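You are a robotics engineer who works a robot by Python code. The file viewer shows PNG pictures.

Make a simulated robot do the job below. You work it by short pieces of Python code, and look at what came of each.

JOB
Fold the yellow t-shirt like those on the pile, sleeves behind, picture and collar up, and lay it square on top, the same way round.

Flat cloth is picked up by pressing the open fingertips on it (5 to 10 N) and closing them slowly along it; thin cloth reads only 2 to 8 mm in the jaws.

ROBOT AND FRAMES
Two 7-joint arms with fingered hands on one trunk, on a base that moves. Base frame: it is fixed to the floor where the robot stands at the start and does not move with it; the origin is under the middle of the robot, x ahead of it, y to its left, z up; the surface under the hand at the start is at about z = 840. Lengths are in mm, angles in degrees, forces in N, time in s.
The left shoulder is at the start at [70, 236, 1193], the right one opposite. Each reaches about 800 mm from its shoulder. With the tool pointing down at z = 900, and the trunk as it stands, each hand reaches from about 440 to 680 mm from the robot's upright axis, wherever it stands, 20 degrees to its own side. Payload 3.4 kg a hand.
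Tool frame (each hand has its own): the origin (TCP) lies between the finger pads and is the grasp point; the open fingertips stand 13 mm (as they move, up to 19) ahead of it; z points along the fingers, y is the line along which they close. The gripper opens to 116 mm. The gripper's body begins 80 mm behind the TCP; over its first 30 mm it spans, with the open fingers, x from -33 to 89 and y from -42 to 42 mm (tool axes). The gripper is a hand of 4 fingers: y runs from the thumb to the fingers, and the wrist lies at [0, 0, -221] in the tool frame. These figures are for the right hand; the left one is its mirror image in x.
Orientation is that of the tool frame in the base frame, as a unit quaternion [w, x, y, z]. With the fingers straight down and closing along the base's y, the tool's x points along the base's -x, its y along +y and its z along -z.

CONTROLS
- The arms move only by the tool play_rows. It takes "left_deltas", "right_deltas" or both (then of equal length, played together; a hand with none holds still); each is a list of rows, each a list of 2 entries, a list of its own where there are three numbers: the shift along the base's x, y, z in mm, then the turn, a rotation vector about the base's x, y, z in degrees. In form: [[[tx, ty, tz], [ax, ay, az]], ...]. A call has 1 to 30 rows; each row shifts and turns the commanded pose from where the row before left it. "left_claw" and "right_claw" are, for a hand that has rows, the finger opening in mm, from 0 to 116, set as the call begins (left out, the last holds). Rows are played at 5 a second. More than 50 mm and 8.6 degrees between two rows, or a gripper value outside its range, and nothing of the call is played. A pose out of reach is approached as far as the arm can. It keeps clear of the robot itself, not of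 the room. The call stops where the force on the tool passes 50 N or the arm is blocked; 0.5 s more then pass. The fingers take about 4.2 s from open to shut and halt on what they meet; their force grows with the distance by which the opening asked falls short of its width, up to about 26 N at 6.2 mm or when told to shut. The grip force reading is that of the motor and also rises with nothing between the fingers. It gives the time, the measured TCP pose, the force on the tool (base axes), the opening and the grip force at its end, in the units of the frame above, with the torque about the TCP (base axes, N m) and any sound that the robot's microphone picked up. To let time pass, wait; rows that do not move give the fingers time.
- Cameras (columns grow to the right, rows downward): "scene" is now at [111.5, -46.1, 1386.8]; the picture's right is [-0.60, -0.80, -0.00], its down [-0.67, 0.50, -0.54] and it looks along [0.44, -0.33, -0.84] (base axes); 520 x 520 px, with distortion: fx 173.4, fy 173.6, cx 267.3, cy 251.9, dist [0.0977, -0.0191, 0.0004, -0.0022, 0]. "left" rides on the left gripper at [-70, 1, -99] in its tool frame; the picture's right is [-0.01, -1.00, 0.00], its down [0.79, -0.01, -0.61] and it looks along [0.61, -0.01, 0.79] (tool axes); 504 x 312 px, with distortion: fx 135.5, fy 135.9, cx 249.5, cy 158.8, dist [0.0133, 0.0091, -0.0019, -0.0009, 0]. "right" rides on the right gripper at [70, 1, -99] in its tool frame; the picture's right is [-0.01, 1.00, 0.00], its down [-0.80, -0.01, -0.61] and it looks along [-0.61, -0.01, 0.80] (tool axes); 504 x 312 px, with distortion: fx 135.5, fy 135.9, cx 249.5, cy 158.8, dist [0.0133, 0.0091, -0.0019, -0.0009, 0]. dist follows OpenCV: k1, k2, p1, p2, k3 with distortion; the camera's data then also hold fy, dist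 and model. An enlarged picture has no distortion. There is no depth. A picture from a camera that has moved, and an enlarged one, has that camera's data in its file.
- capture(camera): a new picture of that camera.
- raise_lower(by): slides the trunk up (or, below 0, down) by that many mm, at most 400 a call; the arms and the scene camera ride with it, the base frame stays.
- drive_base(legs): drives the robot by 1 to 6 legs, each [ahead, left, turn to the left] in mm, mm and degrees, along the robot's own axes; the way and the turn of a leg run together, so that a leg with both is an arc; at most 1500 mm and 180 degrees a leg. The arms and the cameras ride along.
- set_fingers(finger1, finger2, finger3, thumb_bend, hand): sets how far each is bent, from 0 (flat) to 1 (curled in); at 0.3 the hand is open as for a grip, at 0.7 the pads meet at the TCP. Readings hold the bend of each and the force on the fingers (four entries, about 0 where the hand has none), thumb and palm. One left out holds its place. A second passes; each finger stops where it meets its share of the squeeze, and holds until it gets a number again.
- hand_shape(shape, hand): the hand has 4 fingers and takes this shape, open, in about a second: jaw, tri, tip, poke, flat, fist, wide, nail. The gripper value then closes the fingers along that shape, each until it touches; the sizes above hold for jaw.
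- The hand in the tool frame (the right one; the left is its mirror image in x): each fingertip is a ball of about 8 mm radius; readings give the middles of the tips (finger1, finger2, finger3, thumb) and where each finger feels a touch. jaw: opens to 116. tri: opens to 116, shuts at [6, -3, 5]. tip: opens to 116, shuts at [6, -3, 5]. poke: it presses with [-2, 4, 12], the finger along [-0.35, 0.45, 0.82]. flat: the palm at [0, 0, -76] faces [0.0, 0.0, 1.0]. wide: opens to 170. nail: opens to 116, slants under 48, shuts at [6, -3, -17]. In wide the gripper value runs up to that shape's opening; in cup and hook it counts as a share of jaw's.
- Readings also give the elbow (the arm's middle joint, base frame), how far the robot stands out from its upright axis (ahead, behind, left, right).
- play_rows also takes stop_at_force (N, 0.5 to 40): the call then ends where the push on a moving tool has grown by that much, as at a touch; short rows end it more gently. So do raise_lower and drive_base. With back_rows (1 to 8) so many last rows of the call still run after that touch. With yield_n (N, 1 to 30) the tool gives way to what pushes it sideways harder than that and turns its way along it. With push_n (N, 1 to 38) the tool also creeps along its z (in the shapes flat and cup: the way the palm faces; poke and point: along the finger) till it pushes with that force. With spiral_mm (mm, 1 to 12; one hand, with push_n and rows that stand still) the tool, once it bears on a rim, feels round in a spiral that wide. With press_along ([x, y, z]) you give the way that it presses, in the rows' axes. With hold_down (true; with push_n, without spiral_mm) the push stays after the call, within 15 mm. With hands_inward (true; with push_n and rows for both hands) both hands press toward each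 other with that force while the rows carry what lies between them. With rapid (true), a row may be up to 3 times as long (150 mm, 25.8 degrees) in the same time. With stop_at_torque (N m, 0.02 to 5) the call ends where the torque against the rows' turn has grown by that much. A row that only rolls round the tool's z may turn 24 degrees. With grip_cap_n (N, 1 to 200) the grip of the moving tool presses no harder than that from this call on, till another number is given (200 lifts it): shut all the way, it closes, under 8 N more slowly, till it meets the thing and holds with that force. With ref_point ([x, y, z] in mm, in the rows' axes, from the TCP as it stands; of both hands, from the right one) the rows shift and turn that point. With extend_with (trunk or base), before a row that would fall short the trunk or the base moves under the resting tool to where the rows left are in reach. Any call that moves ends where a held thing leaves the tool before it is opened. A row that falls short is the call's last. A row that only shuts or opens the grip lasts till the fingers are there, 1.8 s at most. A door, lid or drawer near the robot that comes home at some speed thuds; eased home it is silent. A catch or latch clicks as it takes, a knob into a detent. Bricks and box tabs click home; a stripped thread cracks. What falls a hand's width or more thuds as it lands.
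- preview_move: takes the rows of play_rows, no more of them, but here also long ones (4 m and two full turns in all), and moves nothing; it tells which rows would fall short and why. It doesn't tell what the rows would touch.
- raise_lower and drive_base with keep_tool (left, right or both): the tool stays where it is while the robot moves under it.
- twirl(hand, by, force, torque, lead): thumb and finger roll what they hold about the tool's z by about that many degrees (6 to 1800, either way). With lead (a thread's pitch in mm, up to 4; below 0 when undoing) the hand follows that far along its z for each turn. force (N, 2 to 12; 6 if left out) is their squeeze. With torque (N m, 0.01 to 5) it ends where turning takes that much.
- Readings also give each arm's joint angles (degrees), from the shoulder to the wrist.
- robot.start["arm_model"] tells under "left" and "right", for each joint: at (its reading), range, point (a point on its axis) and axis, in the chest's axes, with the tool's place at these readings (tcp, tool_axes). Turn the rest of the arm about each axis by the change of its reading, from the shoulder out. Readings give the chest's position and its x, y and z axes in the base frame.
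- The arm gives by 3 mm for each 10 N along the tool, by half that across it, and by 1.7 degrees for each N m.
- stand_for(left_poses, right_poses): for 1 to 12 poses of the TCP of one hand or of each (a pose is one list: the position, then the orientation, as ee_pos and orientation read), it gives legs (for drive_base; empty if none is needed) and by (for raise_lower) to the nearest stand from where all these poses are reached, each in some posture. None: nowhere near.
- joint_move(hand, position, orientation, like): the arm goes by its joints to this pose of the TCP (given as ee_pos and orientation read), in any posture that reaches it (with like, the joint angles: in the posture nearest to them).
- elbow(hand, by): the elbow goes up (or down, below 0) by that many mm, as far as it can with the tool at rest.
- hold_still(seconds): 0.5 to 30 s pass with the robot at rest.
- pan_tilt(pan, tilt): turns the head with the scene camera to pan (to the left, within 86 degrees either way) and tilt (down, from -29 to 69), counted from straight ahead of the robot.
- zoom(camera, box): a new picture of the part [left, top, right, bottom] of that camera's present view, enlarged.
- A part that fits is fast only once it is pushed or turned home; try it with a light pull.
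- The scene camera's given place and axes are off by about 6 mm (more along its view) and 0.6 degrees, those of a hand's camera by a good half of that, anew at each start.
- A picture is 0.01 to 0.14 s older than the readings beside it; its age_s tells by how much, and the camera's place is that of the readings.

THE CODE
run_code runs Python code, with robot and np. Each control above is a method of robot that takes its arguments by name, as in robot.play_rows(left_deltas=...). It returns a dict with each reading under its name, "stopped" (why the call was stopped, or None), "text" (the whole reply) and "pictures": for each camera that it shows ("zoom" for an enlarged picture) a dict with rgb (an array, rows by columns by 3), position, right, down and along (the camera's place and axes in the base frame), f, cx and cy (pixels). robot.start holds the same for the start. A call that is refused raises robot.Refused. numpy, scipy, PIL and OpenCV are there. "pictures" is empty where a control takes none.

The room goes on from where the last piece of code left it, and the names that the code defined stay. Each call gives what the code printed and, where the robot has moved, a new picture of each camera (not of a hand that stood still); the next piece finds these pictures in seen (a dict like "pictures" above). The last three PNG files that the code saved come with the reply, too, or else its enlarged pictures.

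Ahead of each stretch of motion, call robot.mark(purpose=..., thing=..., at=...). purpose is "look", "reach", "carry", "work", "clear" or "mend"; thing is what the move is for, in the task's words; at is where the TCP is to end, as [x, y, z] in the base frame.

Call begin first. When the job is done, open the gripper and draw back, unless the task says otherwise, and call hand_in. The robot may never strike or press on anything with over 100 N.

Request:
begin()

```text
The code runs in /workdir/runs/start0.
clock: 0.0
left_ee_pos: [342.6, -65.9, 1088.7]
left_orientation: [0.0, 0.0, 1.0, 0.001]
left_force: [0.0, 0.0, 0.0]
left_moment: [0.0, 0.0, 0.0]
left_grip_width: 116.0
left_gripper_force: 0.0
left_shape: jaw
left_bend: [0.3, 0.3, 0.3, 0.3]
left_finger forces: [0.0, 0.0, 0.0, 0.1, 0.1, 0.0]
left_fingertips: [[-19.2, 66.0, 4.8], [18.2, 65.6, 5.0], [18.7, -66.2, 5.0], [-19.0, -66.5, 4.8]]
left_joint angles: [105.4, 6.3, -82.8, 98.5, -73.5, 96.3, 4.1]
left_elbow: [334.0, 238.0, 1270.0]
right_ee_pos: [343.8, -368.7, 1098.4]
right_orientation: [0.0, 0.0, 1.0, 0.001]
right_force: [0.0, 0.0, 0.0]
right_moment: [0.0, 0.0, 0.0]
right_grip_width: 116.0
right_gripper_force: 0.0
right_shape: jaw
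right_bend: [0.3, 0.3, 0.3, 0.3]
right_finger forces: [0.0, 0.0, 0.0, 0.0, 0.0, 0.0]
right_fingertips: [[18.9, 65.6, 5.0], [-18.8, 65.6, 5.1], [-18.7, -65.9, 4.9], [18.4, -66.4, 5.6]]
right_joint angles: [20.3, 107.3, -2.7, 122.9, -66.3, 95.8, 120.6]
right_elbow: [69.0, -498.0, 1278.0]
trunk travel left (down, up): [-700.0, 240.0]
robot x, y, heading: [3.0, -0.4, -0.0]
stands out: [440.0, 260.0, 300.0, 570.0]
chest position: [2.5, -1.9, 1193.2]
chest axes: [[1.0, 0.0, -0.0021], [0.0, 1.0, 0.0016], [0.0021, -0.0016, 1.0]]
head pan, tilt: [-36.8, 56.9]
at 0 s; pictures: scene, right, left
```

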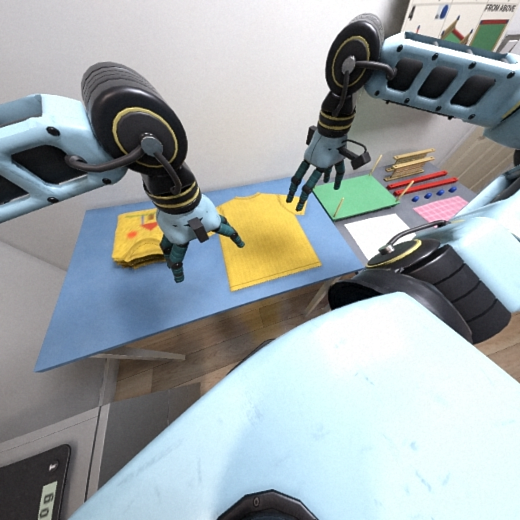

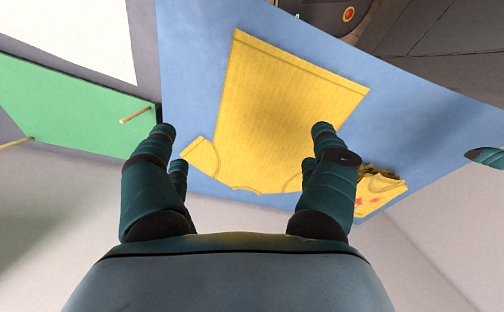

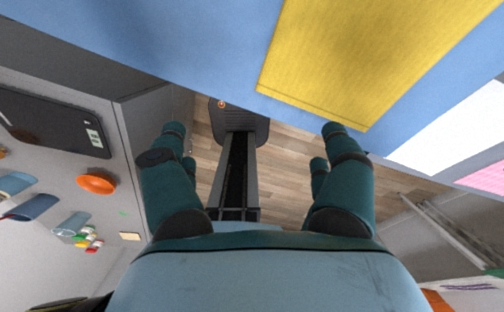

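```python
print(robot.start.keys())
for k,v in robot.start['pictures'].items():
    print(k, {a:(b if a!='rgb' else b.shape) for a,b in v.items()})
print(robot.start['arm_model'])
z1=robot.zoom(camera='scene', box=[90,185,190,285])
z2=robot.zoom(camera='scene', box=[195,165,335,305])
z3=robot.zoom(camera='right', box=[340,150,420,230])
print({a:(b if a!='rgb' else b.shape) for a,b in z1['pictures']['zoom'].items()})
```

```text
dict_keys(['stopped', 'text', 'clock', 'left_ee_pos', 'left_orientation', 'left_force', 'left_moment', 'left_grip_width', 'left_gripper_force', 'left_shape', 'left_bend', 'left_finger forces', 'left_fingertips', 'left_joint angles', 'left_elbow', 'right_ee_pos', 'right_orientation', 'right_force', 'right_moment', 'right_grip_width', 'right_gripper_force', 'right_shape', 'right_bend', 'right_finger forces', 'right_fingertips', 'right_joint angles', 'right_elbow', 'trunk travel left (down, up)', 'robot x, y, heading', 'stands out', 'chest position', 'chest axes', 'head pan, tilt', 'pictures', 'arm_model'])
scene {'position': array([ 111.5,  -46.1, 1386.8]), 'right': array([-5.990e-01, -8.007e-01, -1.000e-04]), 'down': array([-0.672 ,  0.5028, -0.5437]), 'along': array([ 0.4354, -0.3256, -0.8393]), 'f': 173.4, 'cx': 267.3, 'cy': 251.9, 'fy': 173.6, 'dist': array([ 0.0977, -0.0191,  0.0004, -0.0022,  0.    ]), 'model': 'radial', 'age_s': 0.04, 'rgb': (520, 520, 3)}
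right {'position': array([ 274.3, -368.1, 1197.9]), 'right': array([0.0096, 1.    , 0.0014]), 'down': array([ 0.7955, -0.0085,  0.6059]), 'along': array([ 0.6059, -0.0046, -0.7956]), 'f': 135.5, 'cx': 249.5, 'cy': 158.8, 'fy': 135.9, 'dist': array([ 0.0133,  0.0091, -0.0019, -0.0009,  0.    ]), 'model': 'radial', 'age_s': 0.039, 'rgb': (312, 504, 3)}
left {'position': array([ 412.6,  -65.5, 1188.4]), 'right': array([ 0.0096, -1.    , -0.0015]), 'down': array([-0.794 , -0.0084,  0.6079]), 'along': array([-0.6079, -0.0046, -0.7941]), 'f': 135.5, 'cx': 249.5, 'cy': 158.8, 'fy': 135.9, 'dist': array([ 0.0133,  0.0091, -0.0019, -0.0009,  0.    ]), 'model': 'radial', 'age_s': 0.019, 'rgb': (312, 504, 3)}
{'left': {'at': [105.41, 6.3, -82.78, 98.52, -73.52, 96.28, 4.13], 'range': [[-66.0, 170.0], [-23.0, 147.0], [-147.0, 147.0], [2.0, 144.0], [-164.0, 164.0], [-115.0, 115.0], [-172.0, 172.0]], 'point': [[67.5, 171.1, 0.0], [67.5, 238.0, -0.2], [146.1, 247.1, 21.7], [331.5, 239.9, 76.9], [352.0, 142.5, 95.9], [337.3, -62.0, 118.7], [337.5, -62.1, 63.7]], 'axis': [[0.0, -1.0, 0.0016], [-0.2677, 0.0016, 0.9635], [-0.9577, -0.1101, -0.2659], [0.2789, -0.1264, -0.952], [0.0715, 0.9913, -0.1107], [0.9974, -0.0715, 0.0037], [-0.0036, 0.0016, 1.0]], 'slides': [False, False, False, False, False, False, False], 'tcp': [338.1, -62.4, -102.7], 'tool_axes': [[-1.0, -0.0006, -0.0036], [-0.0006, 1.0, -0.0016], [0.0036, -0.0016, -1.0]]}, 'right': {'at': [20.28, 107.35, -2.72, 122.91, -66.34, 95.83, 120.65], 'range': [[-66.0, 170.0], [-23.0, 147.0], [-147.0, 147.0], [2.0, 144.0], [-164.0, 164.0], [-115.0, 115.0], [-172.0, 172.0]], 'point': [[67.5, -167.2, 0.5], [67.5, -234.1, 0.6], [59.0, -312.4, 23.7], [66.4, -495.5, 86.2], [161.8, -469.4, 107.9], [338.5, -364.8, 129.3], [338.7, -364.9, 74.3]],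 'axis': [[0.0, -1.0, 0.0016], [-0.9373, -0.0006, -0.3486], [-0.1039, -0.9541, 0.281], [-0.2879, 0.2993, 0.9097], [0.8557, 0.5068, 0.104], [-0.5093, 0.8606, -0.0032], [0.0037, -0.0015, -1.0]], 'slides': [False, False, False, False, False, False, False], 'tcp': [339.3, -365.2, -92.1], 'tool_axes': [[-1.0, 0.0005, -0.0037], [0.0005, 1.0, -0.0015], [0.0037, -0.0015, -1.0]]}}
{'position': array([ 111.5,  -46.1, 1386.8]), 'right': array([-5.990e-01, -8.007e-01, -1.000e-04]), 'down': array([-0.672 ,  0.5028, -0.5437]), 'along': array([ 0.4354, -0.3256, -0.8393]), 'f': 928.8, 'cx': 900.4, 'cy': 347.0, 'age_s': 0.04, 'rgb': (520, 520, 3)}
at 0 s; pictures: 002_zoom.png, 003_zoom.png, 004_zoom.png
```

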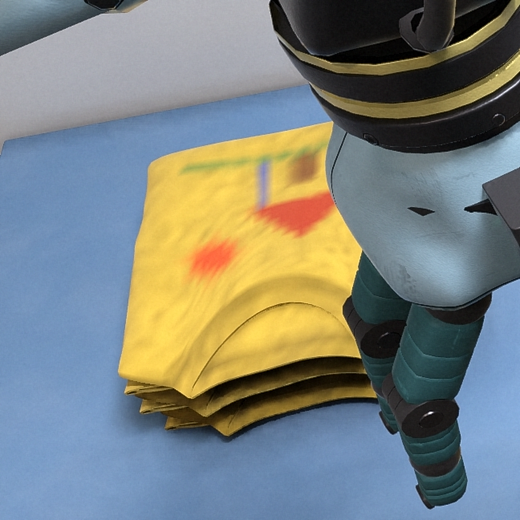

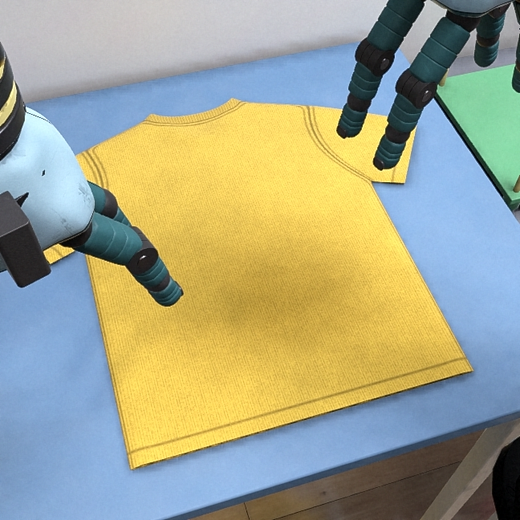

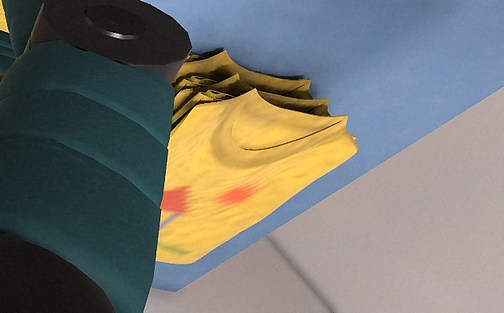

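```python
import cv2
from PIL import Image
def proj(cam,P):
    P=np.asarray(P,float); d=P-cam['position']
    x=d@cam['right']; y=d@cam['down']; z=d@cam['along']
    x=x/z;y=y/z
    if 'dist' in cam and cam.get('dist') is not None:
        k1,k2,p1,p2,k3=cam['dist']; r2=x*x+y*y
        rad=1+k1*r2+k2*r2**2+k3*r2**3
        xd=x*rad+2*p1*x*y+p2*(r2+2*x*x); yd=y*rad+p1*(r2+2*y*y)+2*p2*x*y
        bad=(r2>5)|(z<=0)
        x,y=xd,yd
    else: bad=z<=0
    u=cam['f']*x+cam['cx']; v=cam.get('fy',cam['f'])*y+cam['cy']
    u=np.where(bad,-1e4,u); v=np.where(bad,-1e4,v)
    return np.stack([u,v],-1)
def ray(cam,uv):
    K=np.array([[cam['f'],0,cam['cx']],[0,cam.get('fy',cam['f']),cam['cy']],[0,0,1]])
    dist=np.array(cam['dist']) if 'dist' in cam else np.zeros(5)
    p=cv2.undistortPointsIter(np.array(uv,float).reshape(-1,1,2),K,dist,None,None,(3,100,1e-9)).reshape(-1,2)
    return p[:,0:1]*cam['right']+p[:,1:2]*cam['down']+cam['along']
def bp(cam,uv,z=840):
    r=ray(cam,uv); t=(z-cam['position'][2])/r[:,2]
    return cam['position']+r*t[:,None]
def tri(*obs):
    A=np.zeros((3,3));b=np.zeros(3)
    L=[]
    for cam,uv in obs:
        r=ray(cam,uv)[0]; r/=np.linalg.norm(r); M=np.eye(3)-np.outer(r,r); A+=M;b+=M@cam['position'];L.append((M,cam['position']))
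    P=np.linalg.solve(A,b)
    return P.round(1),[round(float(np.linalg.norm(M@(P-p))),1) for M,p in L]
def ortho(cam,xr,yr,z=840,s=1.0,name=None,grid=50):
    xs=np.arange(xr[1],xr[0],-1/s); ys=np.arange(yr[1],yr[0],-1/s)
    X,Y=np.meshgrid(xs,ys,indexing='ij')
    uv=proj(cam,np.stack([X,Y,np.full_like(X,z)],-1)).astype(np.float32)
    im=cv2.remap(np.ascontiguousarray(cam['rgb']),uv[...,0],uv[...,1],cv2.INTER_CUBIC)
    if grid:
        ov=im.copy()
        for x in range(int(np.ceil(xr[0]/grid))*grid,xr[1]+1,grid):
            r=int((xr[1]-x)*s); cv2.line(ov,(0,r),(im.shape[1],r),(255,255,255),1); cv2.putText(im,str(x),(2,r-2),0,0.4,(255,0,0),1);cv2.putText(ov,str(x),(2,r-2),0,0.4,(255,0,0),1)
        for y in range(int(np.ceil(yr[0]/grid))*grid,yr[1]+1,grid):
            c=int((yr[1]-y)*s); cv2.line(ov,(c,0),(c,im.shape[0]),(255,255,255),1); cv2.putText(im,str(y),(c+2,12),0,0.4,(255,0,0),1);cv2.putText(ov,str(y),(c+2,12),0,0.4,(255,0,0),1)
        im=cv2.addWeighted(im,0.7,ov,0.3,0)
    if name: Image.fromarray(im).save(name)
    return im
S0=robot.start['pictures']
ortho(S0['scene'],(150,950),(-600,500),name='o1.png')
ortho(S0['right'],(150,950),(-600,500),name='o2.png')
ortho(S0['left'],(150,950),(-600,500),name='o3.png')
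```

```text
at 0 s; pictures: o1.png, o2.png, o3.png
```

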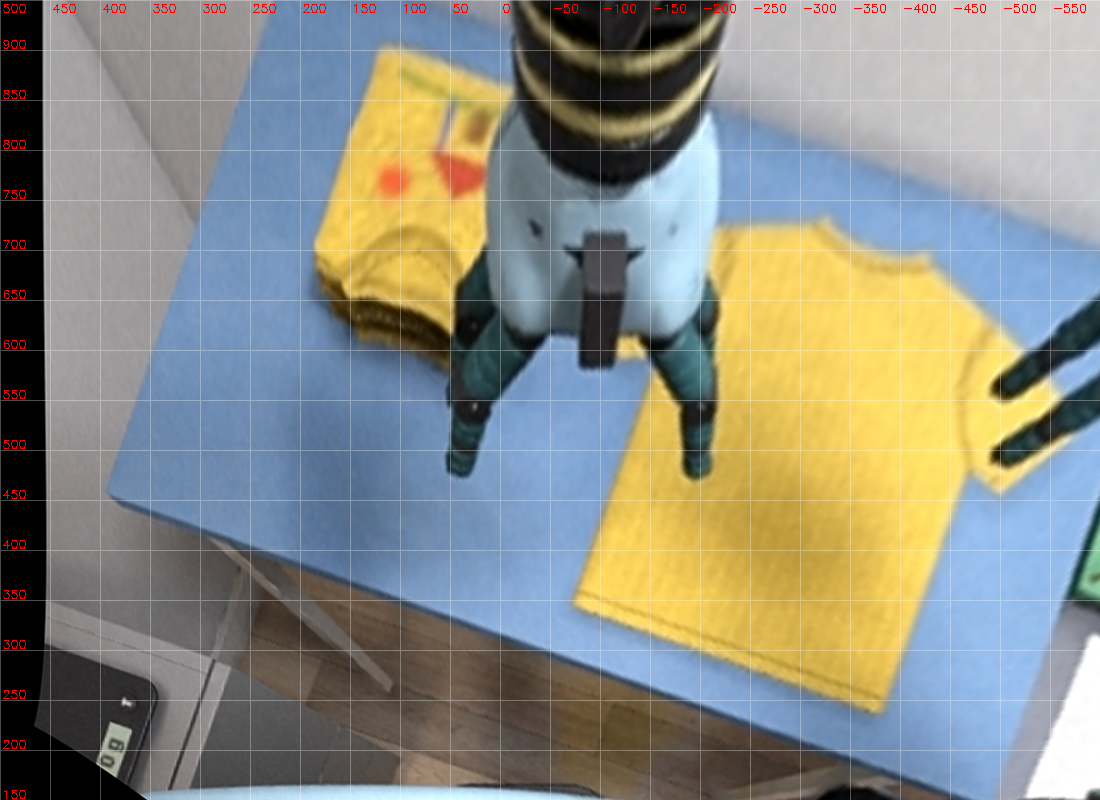

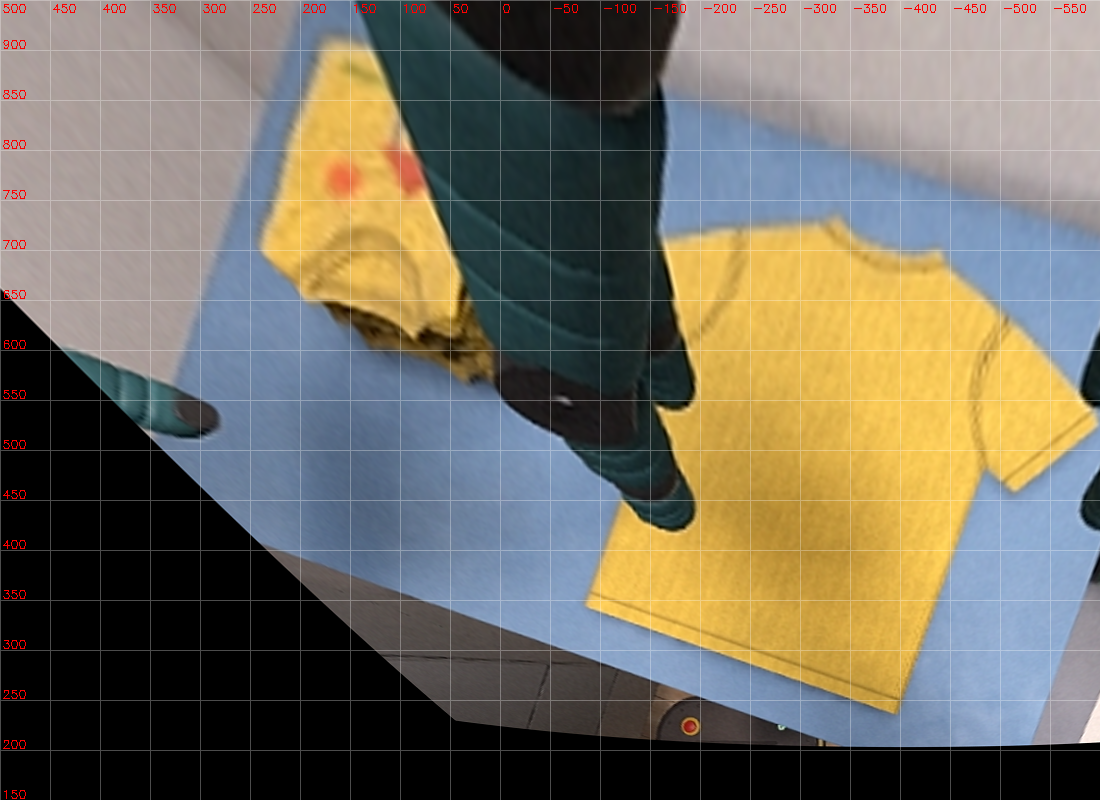

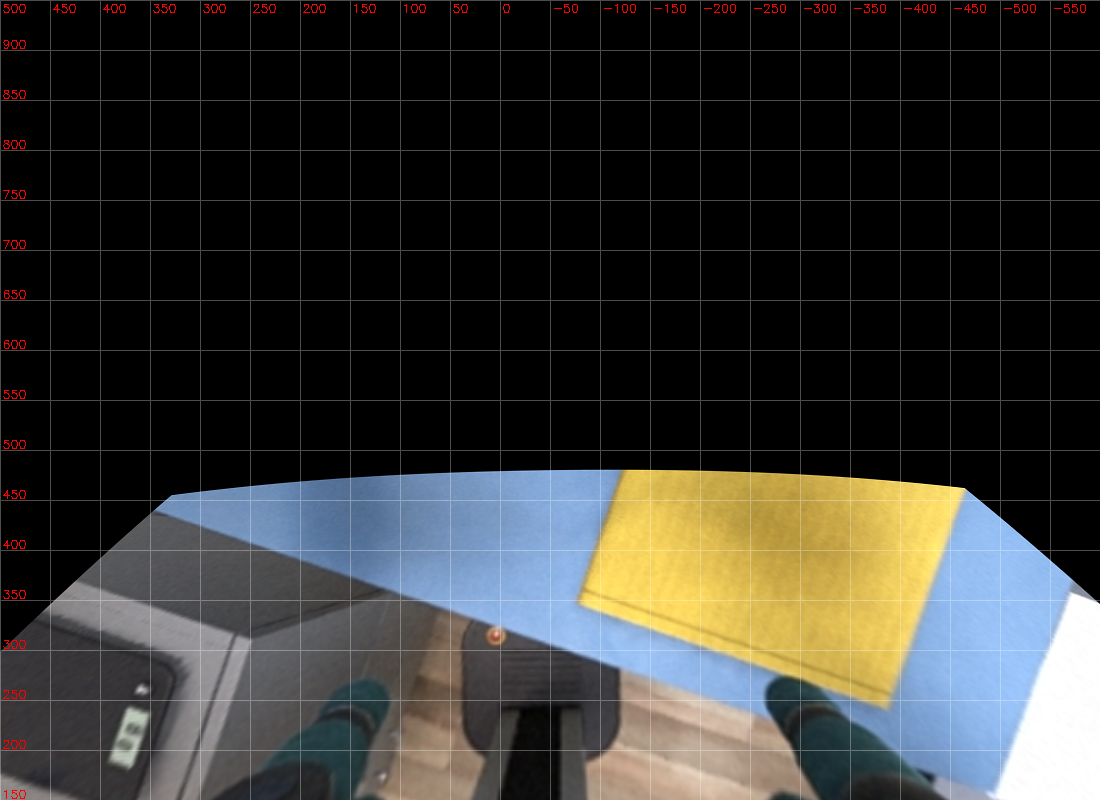

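```python
Z={}
Z['p1']=robot.zoom(camera='scene', box=[105,230,175,280])['pictures']['zoom']
Z['p2']=robot.zoom(camera='right', box=[350,155,415,200])['pictures']['zoom']
Z['p3']=robot.zoom(camera='scene', box=[100,200,180,280])['pictures']['zoom']
for k in ['p1','p2','p3']:
    im=Z[k]['rgb']; print(im.shape)
    Image.fromarray(im).resize((im.shape[1]*2,im.shape[0]*2),Image.LANCZOS).save(k+'.png')
```

```text
(520, 520, 3)
(313, 504, 3)
(520, 520, 3)
at 0 s; pictures: p1.png, p2.png, p3.png
```

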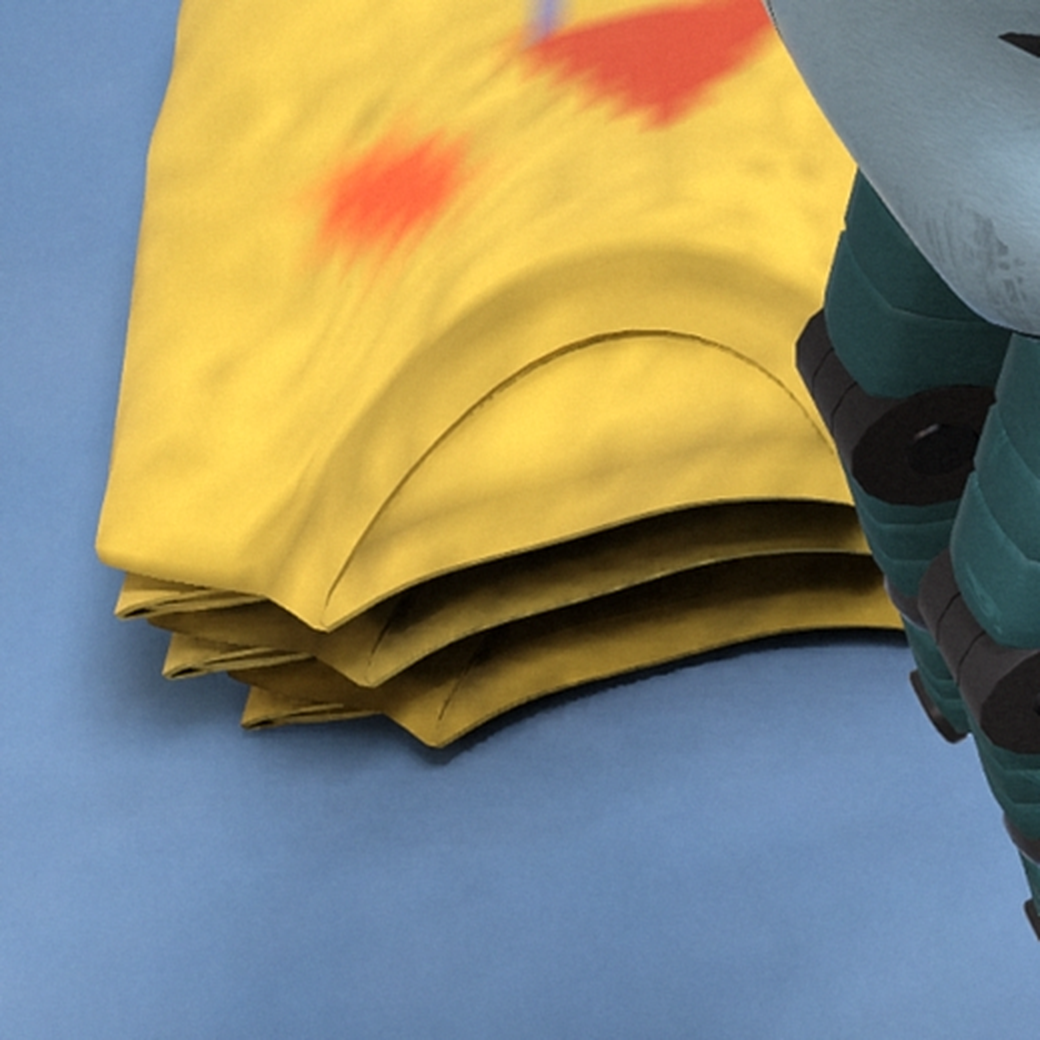

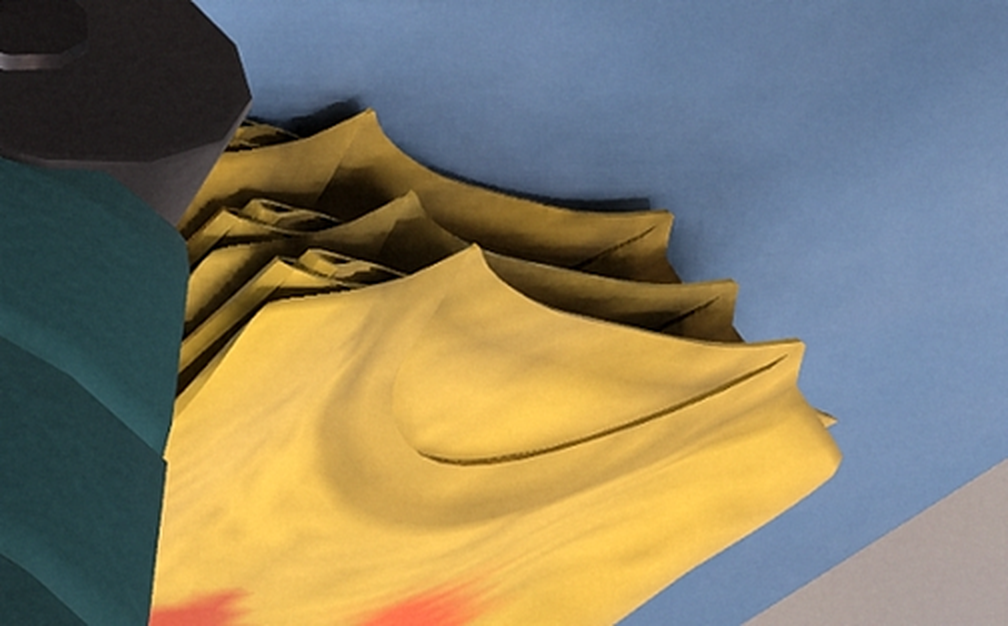

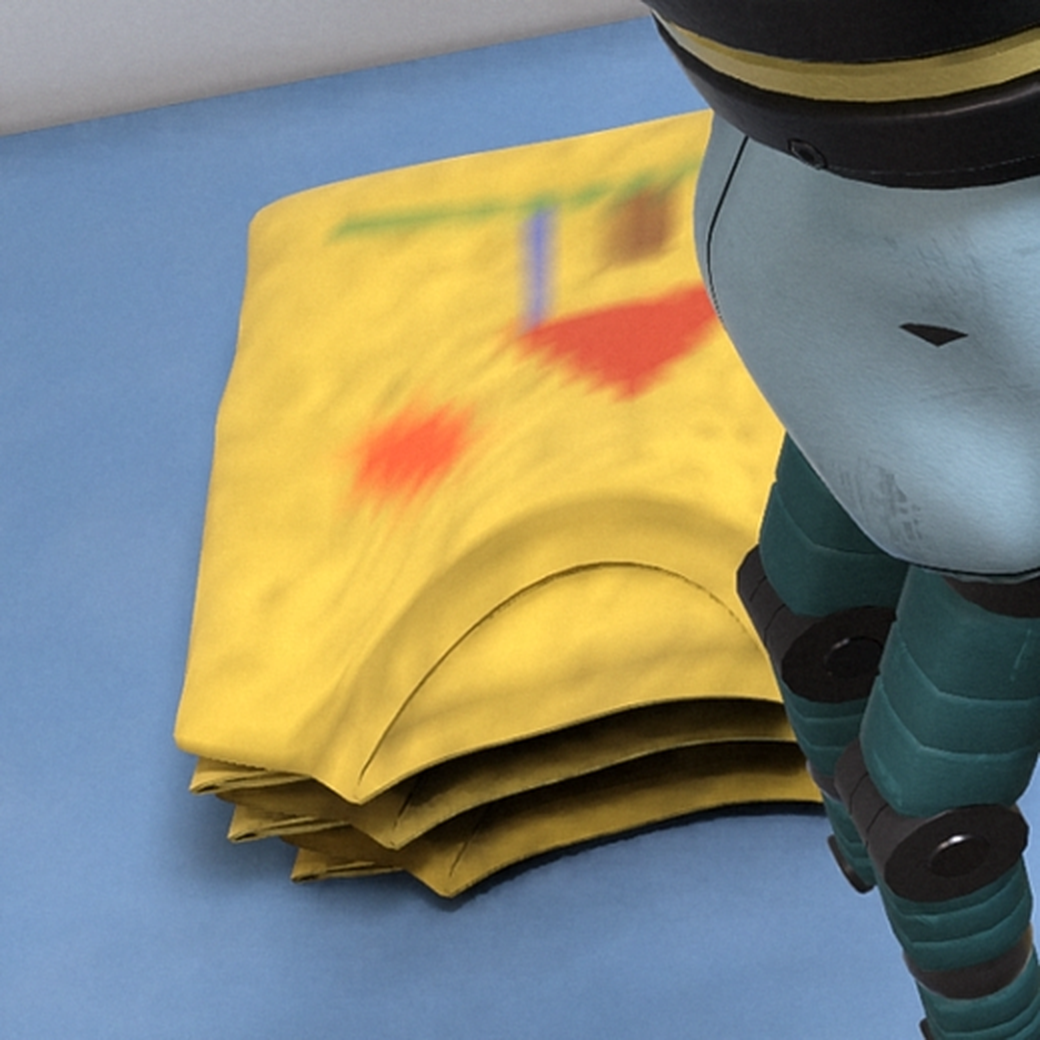

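```python
h=lambda u,v:((u+.5)/2-.5,(v+.5)/2-.5)
print('collar L top',tri((Z['p1'],h(322,630)),(Z['p2'],h(803,342))))
print('collar L mid',tri((Z['p1'],h(370,686)),(Z['p2'],h(735,282))))
print('collar L bot',tri((Z['p1'],h(438,746)),(Z['p2'],h(672,212))))
print('shoulder L top',tri((Z['p1'],h(97,550)),(Z['p2'],h(841,462))))
print('hem L top',tri((Z['p1'],h(115,615)),(Z['p2'],h(836,421))))
Z['s1']=robot.zoom(camera='scene', box=[195,165,335,305])['pictures']['zoom']
Z['r1']=robot.zoom(camera='right', box=[160,15,380,200])['pictures']['zoom']
Z['l1']=robot.zoom(camera='left', box=[240,0,504,160])['pictures']['zoom']
for k in ['s1','r1','l1']:
    im=Z[k]['rgb']; print(im.shape)
    Image.fromarray(im).resize((im.shape[1]*2,im.shape[0]*2),Image.LANCZOS).save(k+'.png')
```

```text
collar L top (array([611. , 137.3, 878.7]), [0.7, 0.7])
collar L mid (array([612.5, 140.8, 856.9]), [0.8, 0.8])
collar L bot (array([608.7, 140.7, 835.4]), [0.9, 0.9])
shoulder L top (array([648.8, 166. , 885.5]), [2.2, 2.2])
hem L top (array([644.5, 171.9, 874.1]), [0.8, 0.8])
(520, 520, 3)
(313, 504, 3)
(313, 504, 3)
at 0 s; pictures: s1.png, r1.png, l1.png
```

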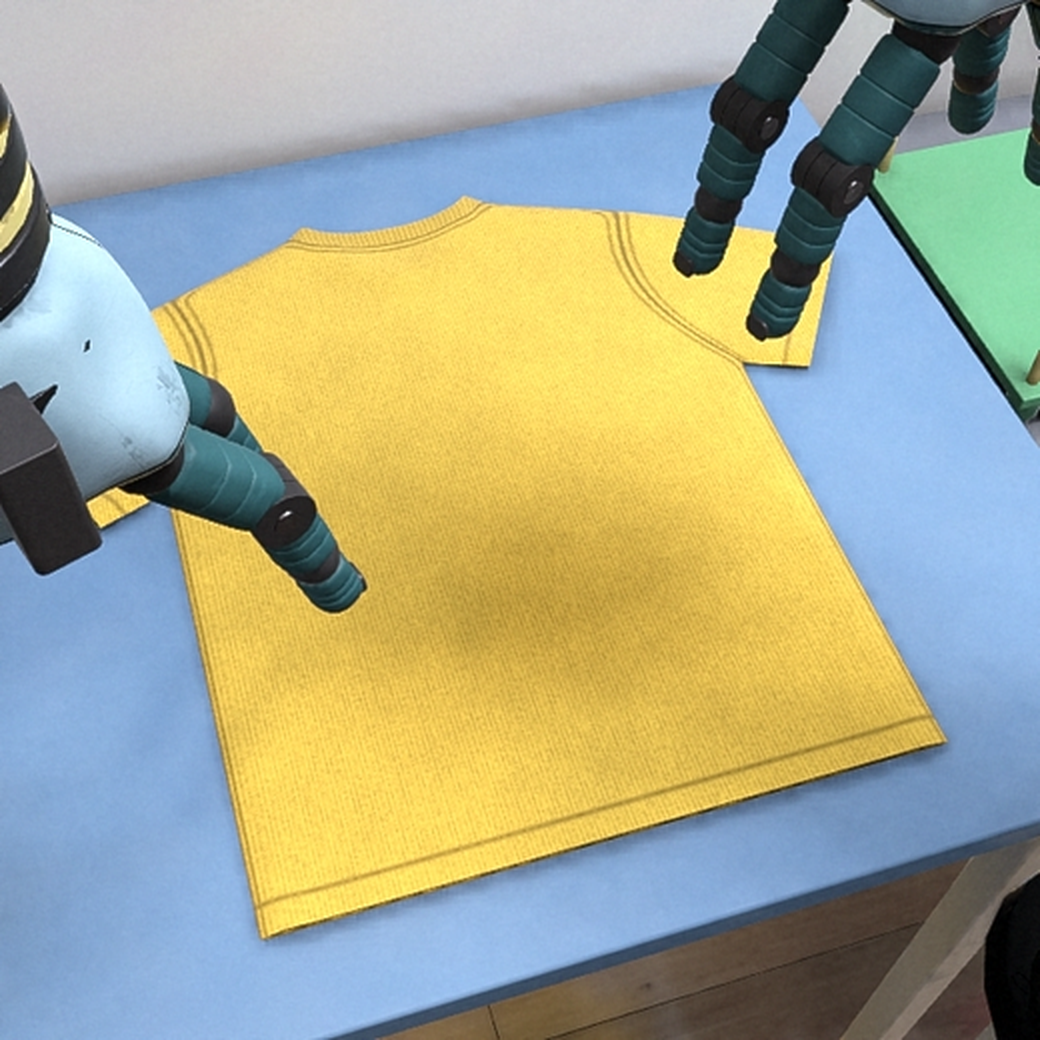

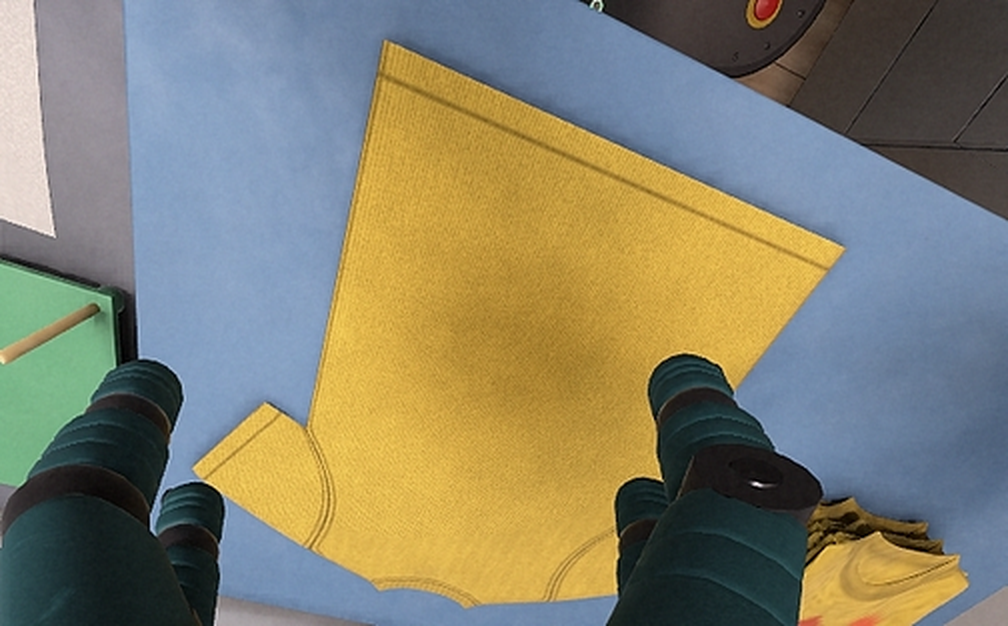

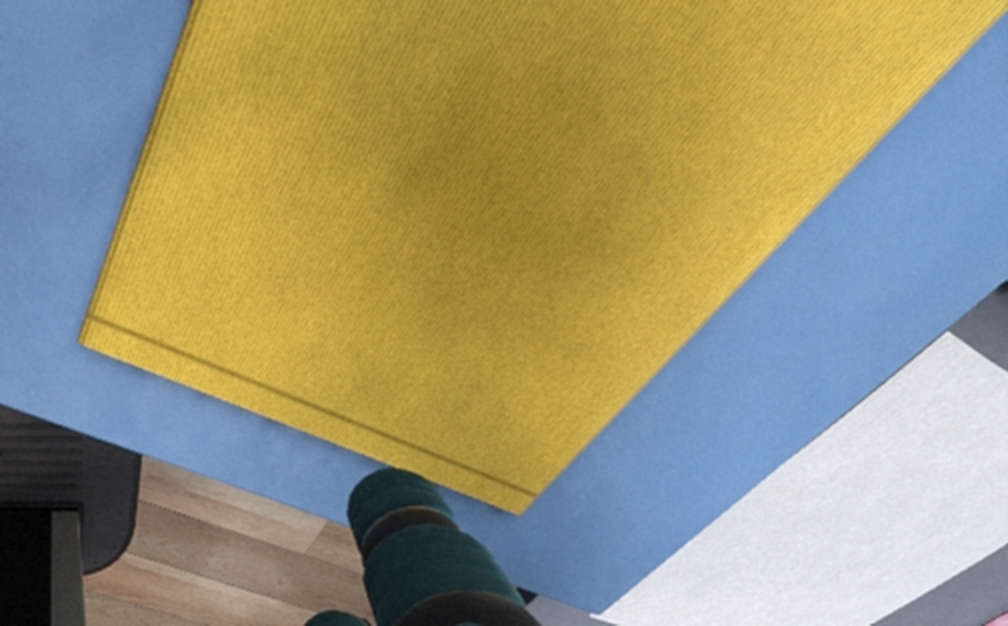

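```python
s1,r1,l1=Z['s1'],Z['r1'],Z['l1']
print('hemL',tri((s1,h(263,938)),(r1,h(846,248)),(l1,h(80,344))),tri((r1,h(846,248)),(l1,h(80,344))))
print('hemR',tri((s1,h(946,741)),(r1,h(386,40)),(l1,h(521,515))),tri((r1,h(386,40)),(l1,h(521,515))))
print('pitR',tri((s1,h(743,363)),(r1,h(307,427))))
print('cuffR low',tri((s1,h(809,366)),(r1,h(267,403))))
print('collarR',tri((s1,h(465,196)),(r1,h(379,590))))
print('collarL',tri((s1,h(303,228)),(r1,h(466,607))))
print('shR',tri((s1,h(612,211)),(r1,h(312,549))))
print('shL',tri((s1,h(166,304)),(r1,h(549,601))))
for z in (840,835,830):
    print(z, bp(r1,[h(846,248),h(386,40),h(307,427),h(267,403),h(192,468),h(379,590),h(466,607),h(312,549),h(549,601)],z).round(0)[:,:2].tolist())
    print(z, bp(s1,[h(263,938),h(946,741),h(743,363),h(809,366),h(465,196),h(303,228),h(612,211),h(166,304)],z).round(0)[:,:2].tolist())
    print(z, bp(l1,[h(80,344),h(521,515)],z).round(0)[:,:2].tolist())
```

```text
hemL (array([345.9, -75.8, 832.3]), [3.7, 1.3, 3.1]) (array([345.4, -78.7, 834.6]), [0.7, 0.7])
hemR (array([ 236.1, -393.7,  829.6]), [5.5, 2.2, 3.8]) (array([ 236.1, -395.7,  832.8]), [0.6, 0.6])
pitR (array([ 498.3, -491.4,  812.2]), [1.8, 1.8])
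cuffR low (array([ 475.3, -525.5,  807.4]), [1.8, 1.8])
collarR (array([ 716.6, -439.5,  823.7]), [3.3, 3.3])
collarL (array([ 746.9, -334.4,  827.8]), [1.9, 1.9])
shR (array([ 648.9, -509.5,  821.3]), [3.2, 3.2])
shL (array([ 741.7, -231.9,  823.7]), [1.9, 1.9])
840 [[345.0, -83.0], [236.0, -395.0], [484.0, -483.0], [460.0, -512.0], [527.0, -598.0], [702.0, -437.0], [734.0, -336.0], [635.0, -504.0], [724.0, -238.0]]
840 [[344.0, -72.0], [234.0, -381.0], [478.0, -470.0], [453.0, -498.0], [695.0, -426.0], [730.0, -327.0], [627.0, -492.0], [721.0, -226.0]]
840 [[346.0, -78.0], [240.0, -389.0]]
835 [[346.0, -79.0], [236.0, -395.0], [487.0, -484.0], [463.0, -514.0], [530.0, -601.0], [708.0, -438.0], [741.0, -335.0], [640.0, -506.0], [730.0, -236.0]]
835 [[346.0, -72.0], [235.0, -384.0], [481.0, -473.0], [456.0, -503.0], [700.0, -429.0], [736.0, -330.0], [632.0, -496.0], [726.0, -228.0]]
835 [[345.0, -78.0], [238.0, -394.0]]
830 [[347.0, -75.0], [235.0, -396.0], [490.0, -486.0], [465.0, -516.0], [534.0, -604.0], [714.0, -439.0], [747.0, -335.0], [645.0, -507.0], [737.0, -234.0]]
830 [[348.0, -72.0], [236.0, -387.0], [484.0, -477.0], [459.0, -507.0], [705.0, -433.0], [742.0, -332.0], [636.0, -500.0], [732.0, -229.0]]
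830 [[344.0, -79.0], [235.0, -399.0]]
at 0 s; pictures: none, as the robot has not moved
```

```python
from scipy.spatial.transform import Rotation as Rot
from scipy.optimize import least_squares
O=np.array([291,-236.5,0.]); TH=np.radians(-19.1)
U=np.array([np.cos(TH),np.sin(TH),0]); V=np.array([-np.sin(TH),np.cos(TH),0]); W=np.array([0,0,1.])
RS=np.stack([U,V,W],1)
def s2b(p): return O+RS@np.asarray(p,float)
def b2s(P): return (np.asarray(P,float)-O)@RS
def orthoS(cam,ar,br,z=834,s=2.0,name=None,grid=50):
    A,B=np.meshgrid(np.arange(ar[1],ar[0],-1/s),np.arange(br[1],br[0],-1/s),indexing='ij')
    P=O+A[...,None]*U+B[...,None]*V+z*W
    uv=proj(cam,P).astype(np.float32)
    im=cv2.remap(np.ascontiguousarray(cam['rgb']),uv[...,0],uv[...,1],cv2.INTER_CUBIC)
    if grid:
        ov=im.copy()
        for x in range(int(np.ceil(ar[0]/grid))*grid,ar[1]+1,grid):
            r=int((ar[1]-x)*s); cv2.line(ov,(0,r),(im.shape[1],r),(255,255,255),1)
            for I in (im,ov): cv2.putText(I,str(x),(2,r-2),0,0.45,(255,0,0),1)
        for y in range(int(np.ceil(br[0]/grid))*grid,br[1]+1,grid):
            c=int((br[1]-y)*s); cv2.line(ov,(c,0),(c,im.shape[0]),(255,255,255),1)
            for I in (im,ov): cv2.putText(I,str(y),(c+2,12),0,0.45,(255,0,0),1)
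        im=cv2.addWeighted(im,0.65,ov,0.35,0)
    if name: Image.fromarray(im).save(name)
    return im
orthoS(Z['p3'],(120,470),(260,560),z=885,s=2.5,name='o1.png')
Z['p4']=robot.zoom(camera='right', box=[335,150,425,230])['pictures']['zoom']
orthoS(Z['p4'],(120,470),(260,560),z=885,s=2.5,name='o2.png')
orthoS(S0['right'],(-100,560),(-400,300),z=834,s=1.4,name='o3.png')
AM=robot.start['arm_model']
def fk(hand,q,allp=False):
    m=AM[hand]; R=np.eye(3); t=np.zeros(3); pts=[]
    for i in range(7):
        p=np.array(m['point'][i]); ax=np.array(m['axis'][i]); ax=ax/np.linalg.norm(ax)
        pts.append(R@p+t)
        Ri=Rot.from_rotvec(ax*np.radians(q[i]-m['at'][i])).as_matrix()
        t=t+R@(p-Ri@p); R=R@Ri
    T=R@np.array(m['tcp'])+t; RT=R@np.array(m['tool_axes']).T
    return (T,RT,pts) if allp else (T,RT)
for hand in AM:
    T,RT,pts=fk(hand,np.zeros(7),True); print(hand,T.round(),RT.round(2).tolist(),np.round(pts).tolist())
print(b2s([3,0,0]))
```

```text
left [  69.  237. -799.] [[-0.0, 1.0, 0.0], [1.0, 0.0, -0.0], [-0.0, 0.0, -1.0]] [[68.0, 171.0, 0.0], [67.0, 238.0, -0.0], [68.0, 238.0, -82.0], [97.0, 238.0, -274.0], [68.0, 237.0, -371.0], [69.0, 237.0, -577.0], [69.0, 237.0, -632.0]]
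right [  69. -235. -798.] [[-0.0, 1.0, 0.0], [1.0, 0.0, -0.0], [-0.0, 0.0, -1.0]] [[68.0, -167.0, 0.0], [67.0, -234.0, 1.0], [68.0, -234.0, -81.0], [97.0, -234.0, -273.0], [68.0, -235.0, -370.0], [69.0, -235.0, -577.0], [69.0, -235.0, -632.0]]
[-349.53231981  129.24166282    0.        ]
at 0 s; pictures: o1.png, o2.png, o3.png
```

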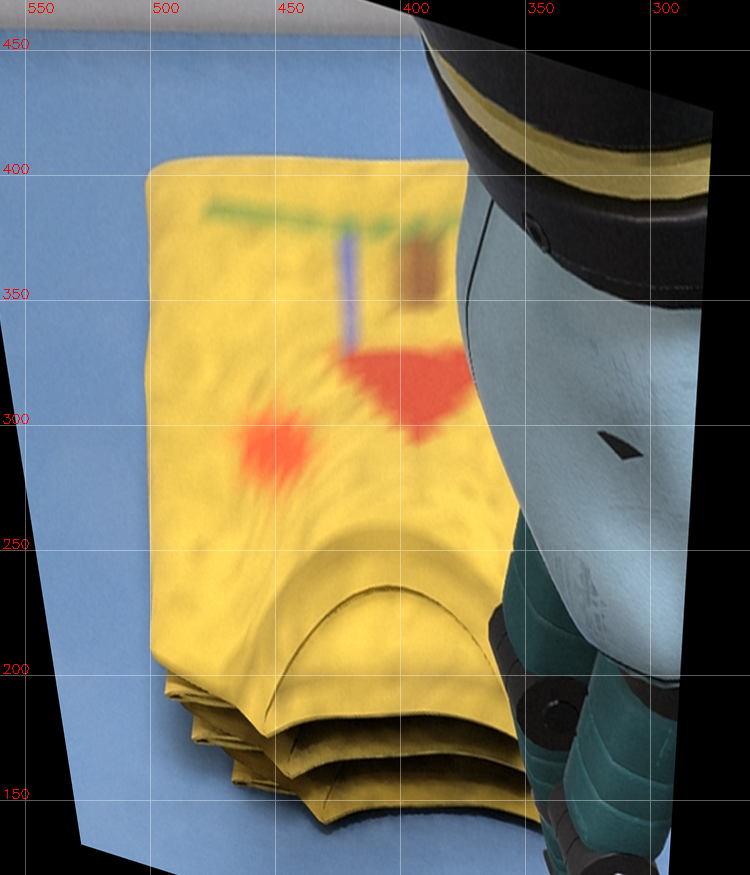

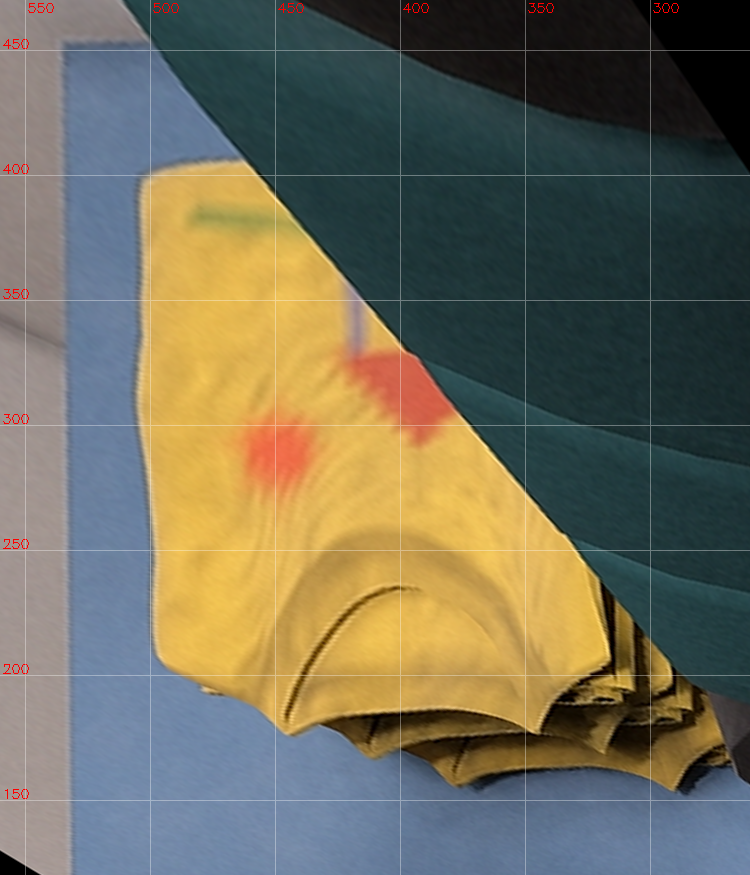

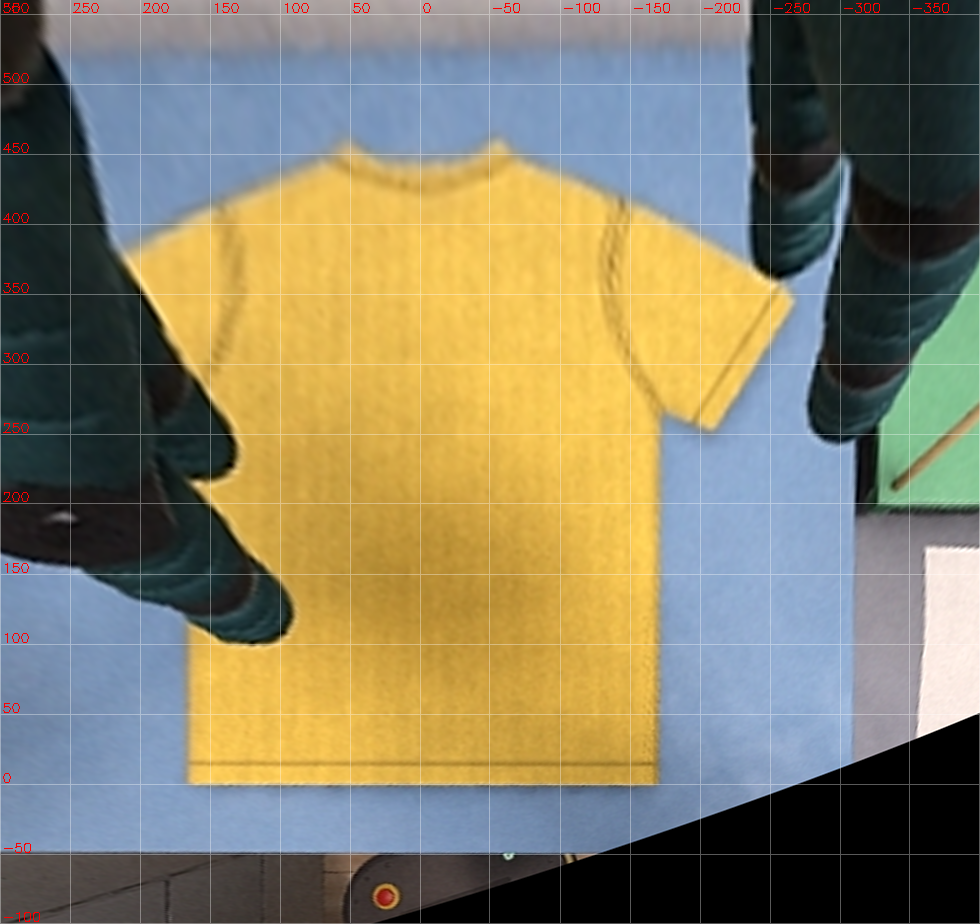

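```python
def q2R(q): return Rot.from_quat([q[1],q[2],q[3],q[0]]).as_matrix()
def R2q(R):
    q=Rot.from_matrix(R).as_quat(); return [q[3],q[0],q[1],q[2]]
RD=np.diag([-1.,1,-1])
def rz(d): return Rot.from_euler('z',d,degrees=True).as_matrix()
def rx(d): return Rot.from_euler('x',d,degrees=True).as_matrix()
def ry(d): return Rot.from_euler('y',d,degrees=True).as_matrix()
last=robot.start
def pose(hand,r=None):
    r=r or last
    return np.array(r[hand+'_ee_pos'],float), q2R(r[hand+'_orientation'])
def rows_between(p0,R0,wps):
    rows=[]
    for p,R in wps:
        rows.append([(np.array(p)-p0).round(2).tolist(), np.degrees(Rot.from_matrix(R@R0.T).as_rotvec()).round(3).tolist()])
        p0,R0=np.array(p,float),R
    return rows
# preview as though robot stood at (ax,bx) of the shirt frame, square to the table
def pv(ax,bx,L=None,Rr=None):
    kw={}
    for hand,w in (('left',L),('right',Rr)):
        if w is None: continue
        p0,R0=pose(hand)
        kw[hand+'_deltas']=rows_between(p0,R0,[(np.array([p[0]-ax+3,p[1]-bx,p[2]]),R) for p,R in w])
    r=robot.preview_move(**kw); return r
r=pv(-280,0,L=[((25,-138,900),RD),((25,-138,845),RD),((25,-50,850),RD)],Rr=[((329,-220,900),RD),((329,-220,845),RD),((329,32,850),RD)])
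print(r['text']); print(r.keys())
```

```text
right hand would fall short: row 1, 2, 3 (row 1: joint 1, 2 at its end (1 is at the shoulder); short by 74.0 mm and 0.0 degrees; no clear posture reaches the last pose from here; it does with the base 100.0 mm ahead and 0.0 to the left; it does with the tool turned by [21.0, -21.0, 0.0] degrees about the base axes; with extend_with the robot looks for a place from which the rows are in reach)
left fingertips at the last pose, as now bent (base frame): [[326.0, 17.0, 845.0], [288.0, 17.0, 845.0], [288.0, -115.0, 846.0], [326.0, -115.0, 846.0]]
right fingertips at the last pose, as now bent (base frame): [[592.0, 99.0, 846.0], [630.0, 99.0, 846.0], [630.0, -33.0, 846.0], [592.0, -33.0, 846.0]]
dict_keys(['stopped', 'text', 'right hand would fall short', 'left fingertips at the last pose, as now bent (base frame)', 'right fingertips at the last pose, as now bent (base frame)', 'pictures'])
at 0 s; pictures: scene
```

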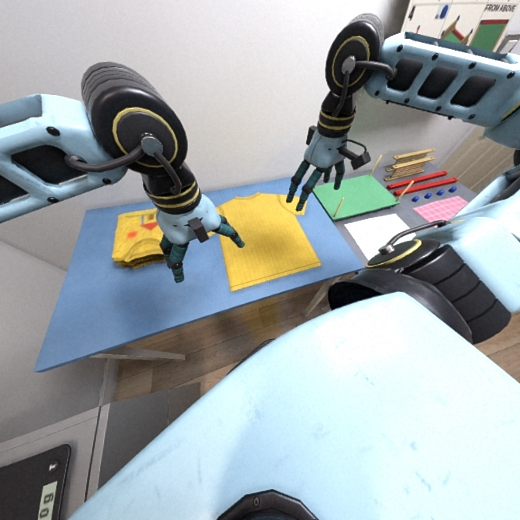

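```python
def swivel_elbow(hand,q): return fk(hand,q,True)[2][3]
def ik(hand,p,R,q0,w=0.02,ez=None):
    lo=np.array(AM[hand]['range'])[:,0]+3; hi=np.array(AM[hand]['range'])[:,1]-3
    q0=np.clip(q0,lo+.01,hi-.01)
    def f(q):
        T,RT,pts=fk(hand,q,True)
        e=[T-p,np.degrees(Rot.from_matrix(RT@R.T).as_rotvec())*4,w*(q-q0)]
        if ez is not None: e.append([0.1*(pts[3][2]-ez)])
        return np.concatenate(e)
    s=least_squares(f,q0,bounds=(lo,hi))
    T,RT,pts=fk(hand,s.x,True)
    return s.x,np.linalg.norm(T-p),pts[3]
def tryp(hand,p,R,ax=-280,bx=0,cz=1193,q0=None,ez=None):
    pc=np.array([p[0]-ax,p[1]-bx,p[2]-cz])
    if q0 is None: q0=np.array([60,30,-60,70,-60,60,0.]) if hand=='left' else np.array([60,30,-60,70,-60,60,0.])
    best=None
    for j7 in (0,90,-90):
      for sg in (1,-1):
        q=q0.copy(); q[6]=j7; q[2]*=sg;q[4]*=sg
        q,e,el=ik(hand,pc,R,q,ez=ez)
        c=e+0.01*np.abs(q[6])+ (0 if (el[1]*(1 if hand=='left' else -1)>100) else 5)
        if best is None or c<best[0]: best=(c,q,e,el)
    print(hand,p,'q',best[1].round(),'err',round(best[2],1),'elbow',best[3].round())
    return best[1]
for ez in (-60,):
    tryp('right',(329,-220,845),RD,ez=ez)
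    tryp('right',(329,-94,960),RD,ez=ez)
    tryp('right',(329,32,850),RD,ez=ez)
    tryp('right',(25,138,845),RD,ez=ez)
    tryp('right',(30,-65,845),rz(90)@RD,ez=ez)
    tryp('left',(25,-138,845),RD,ez=ez)
    tryp('left',(329,220,845),RD,ez=ez)
    tryp('left',(30,65,845),rz(90)@RD,ez=ez)
```

```text
right (329, -220, 845) q [ 77.  22. -90.  44. -95.  78. 113.] err 0.0 elbow [ 325. -309.  -60.]
right (329, -94, 960) q [  74.    2.  -49.   42. -132.  102.  119.] err 0.0 elbow [ 336. -222.  -57.]
right (329, 32, 850) q [ 77. -20. -89.  11. -98.  74. 122.] err 19.1 elbow [ 309. -115.  -56.]
right (25, 138, 845) q [  38.  -13.  -70.   86. -147.  109.  169.] err 1.1 elbow [ 236. -148. -199.]
right (30, -65, 845) q [  77.   34. -104.  124. -111.   79.   94.] err 0.0 elbow [ 303. -363.  -60.]
left (25, -138, 845) q [  78.  -11. -103.   86. -101.   78.    9.] err 0.0 elbow [324. 159. -60.]
left (329, 220, 845) q [ 77.  21. -90.  44. -95.  78. -67.] err 0.0 elbow [326. 311. -60.]
left (30, 65, 845) q [  77.   33. -104.  124. -111.   79.   94.] err 0.0 elbow [305. 362. -60.]
at 0 s; pictures: none, as the robot has not moved
```

```python
Z['b1']=robot.zoom(camera='left', box=[90,70,450,290])['pictures']['zoom']
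Z['b2']=robot.zoom(camera='scene', box=[20,230,360,470])['pictures']['zoom']
Z['b3']=robot.zoom(camera='right', box=[240,0,504,160])['pictures']['zoom']
for k in ['b1','b2','b3']:
    im=Z[k]['rgb']; print(im.shape)
    Image.fromarray(im).resize((im.shape[1]*2,im.shape[0]*2),Image.LANCZOS).save(k+'.png')
```

```text
(313, 504, 3)
(520, 520, 3)
(313, 504, 3)
at 0 s; pictures: b1.png, b2.png, b3.png
```

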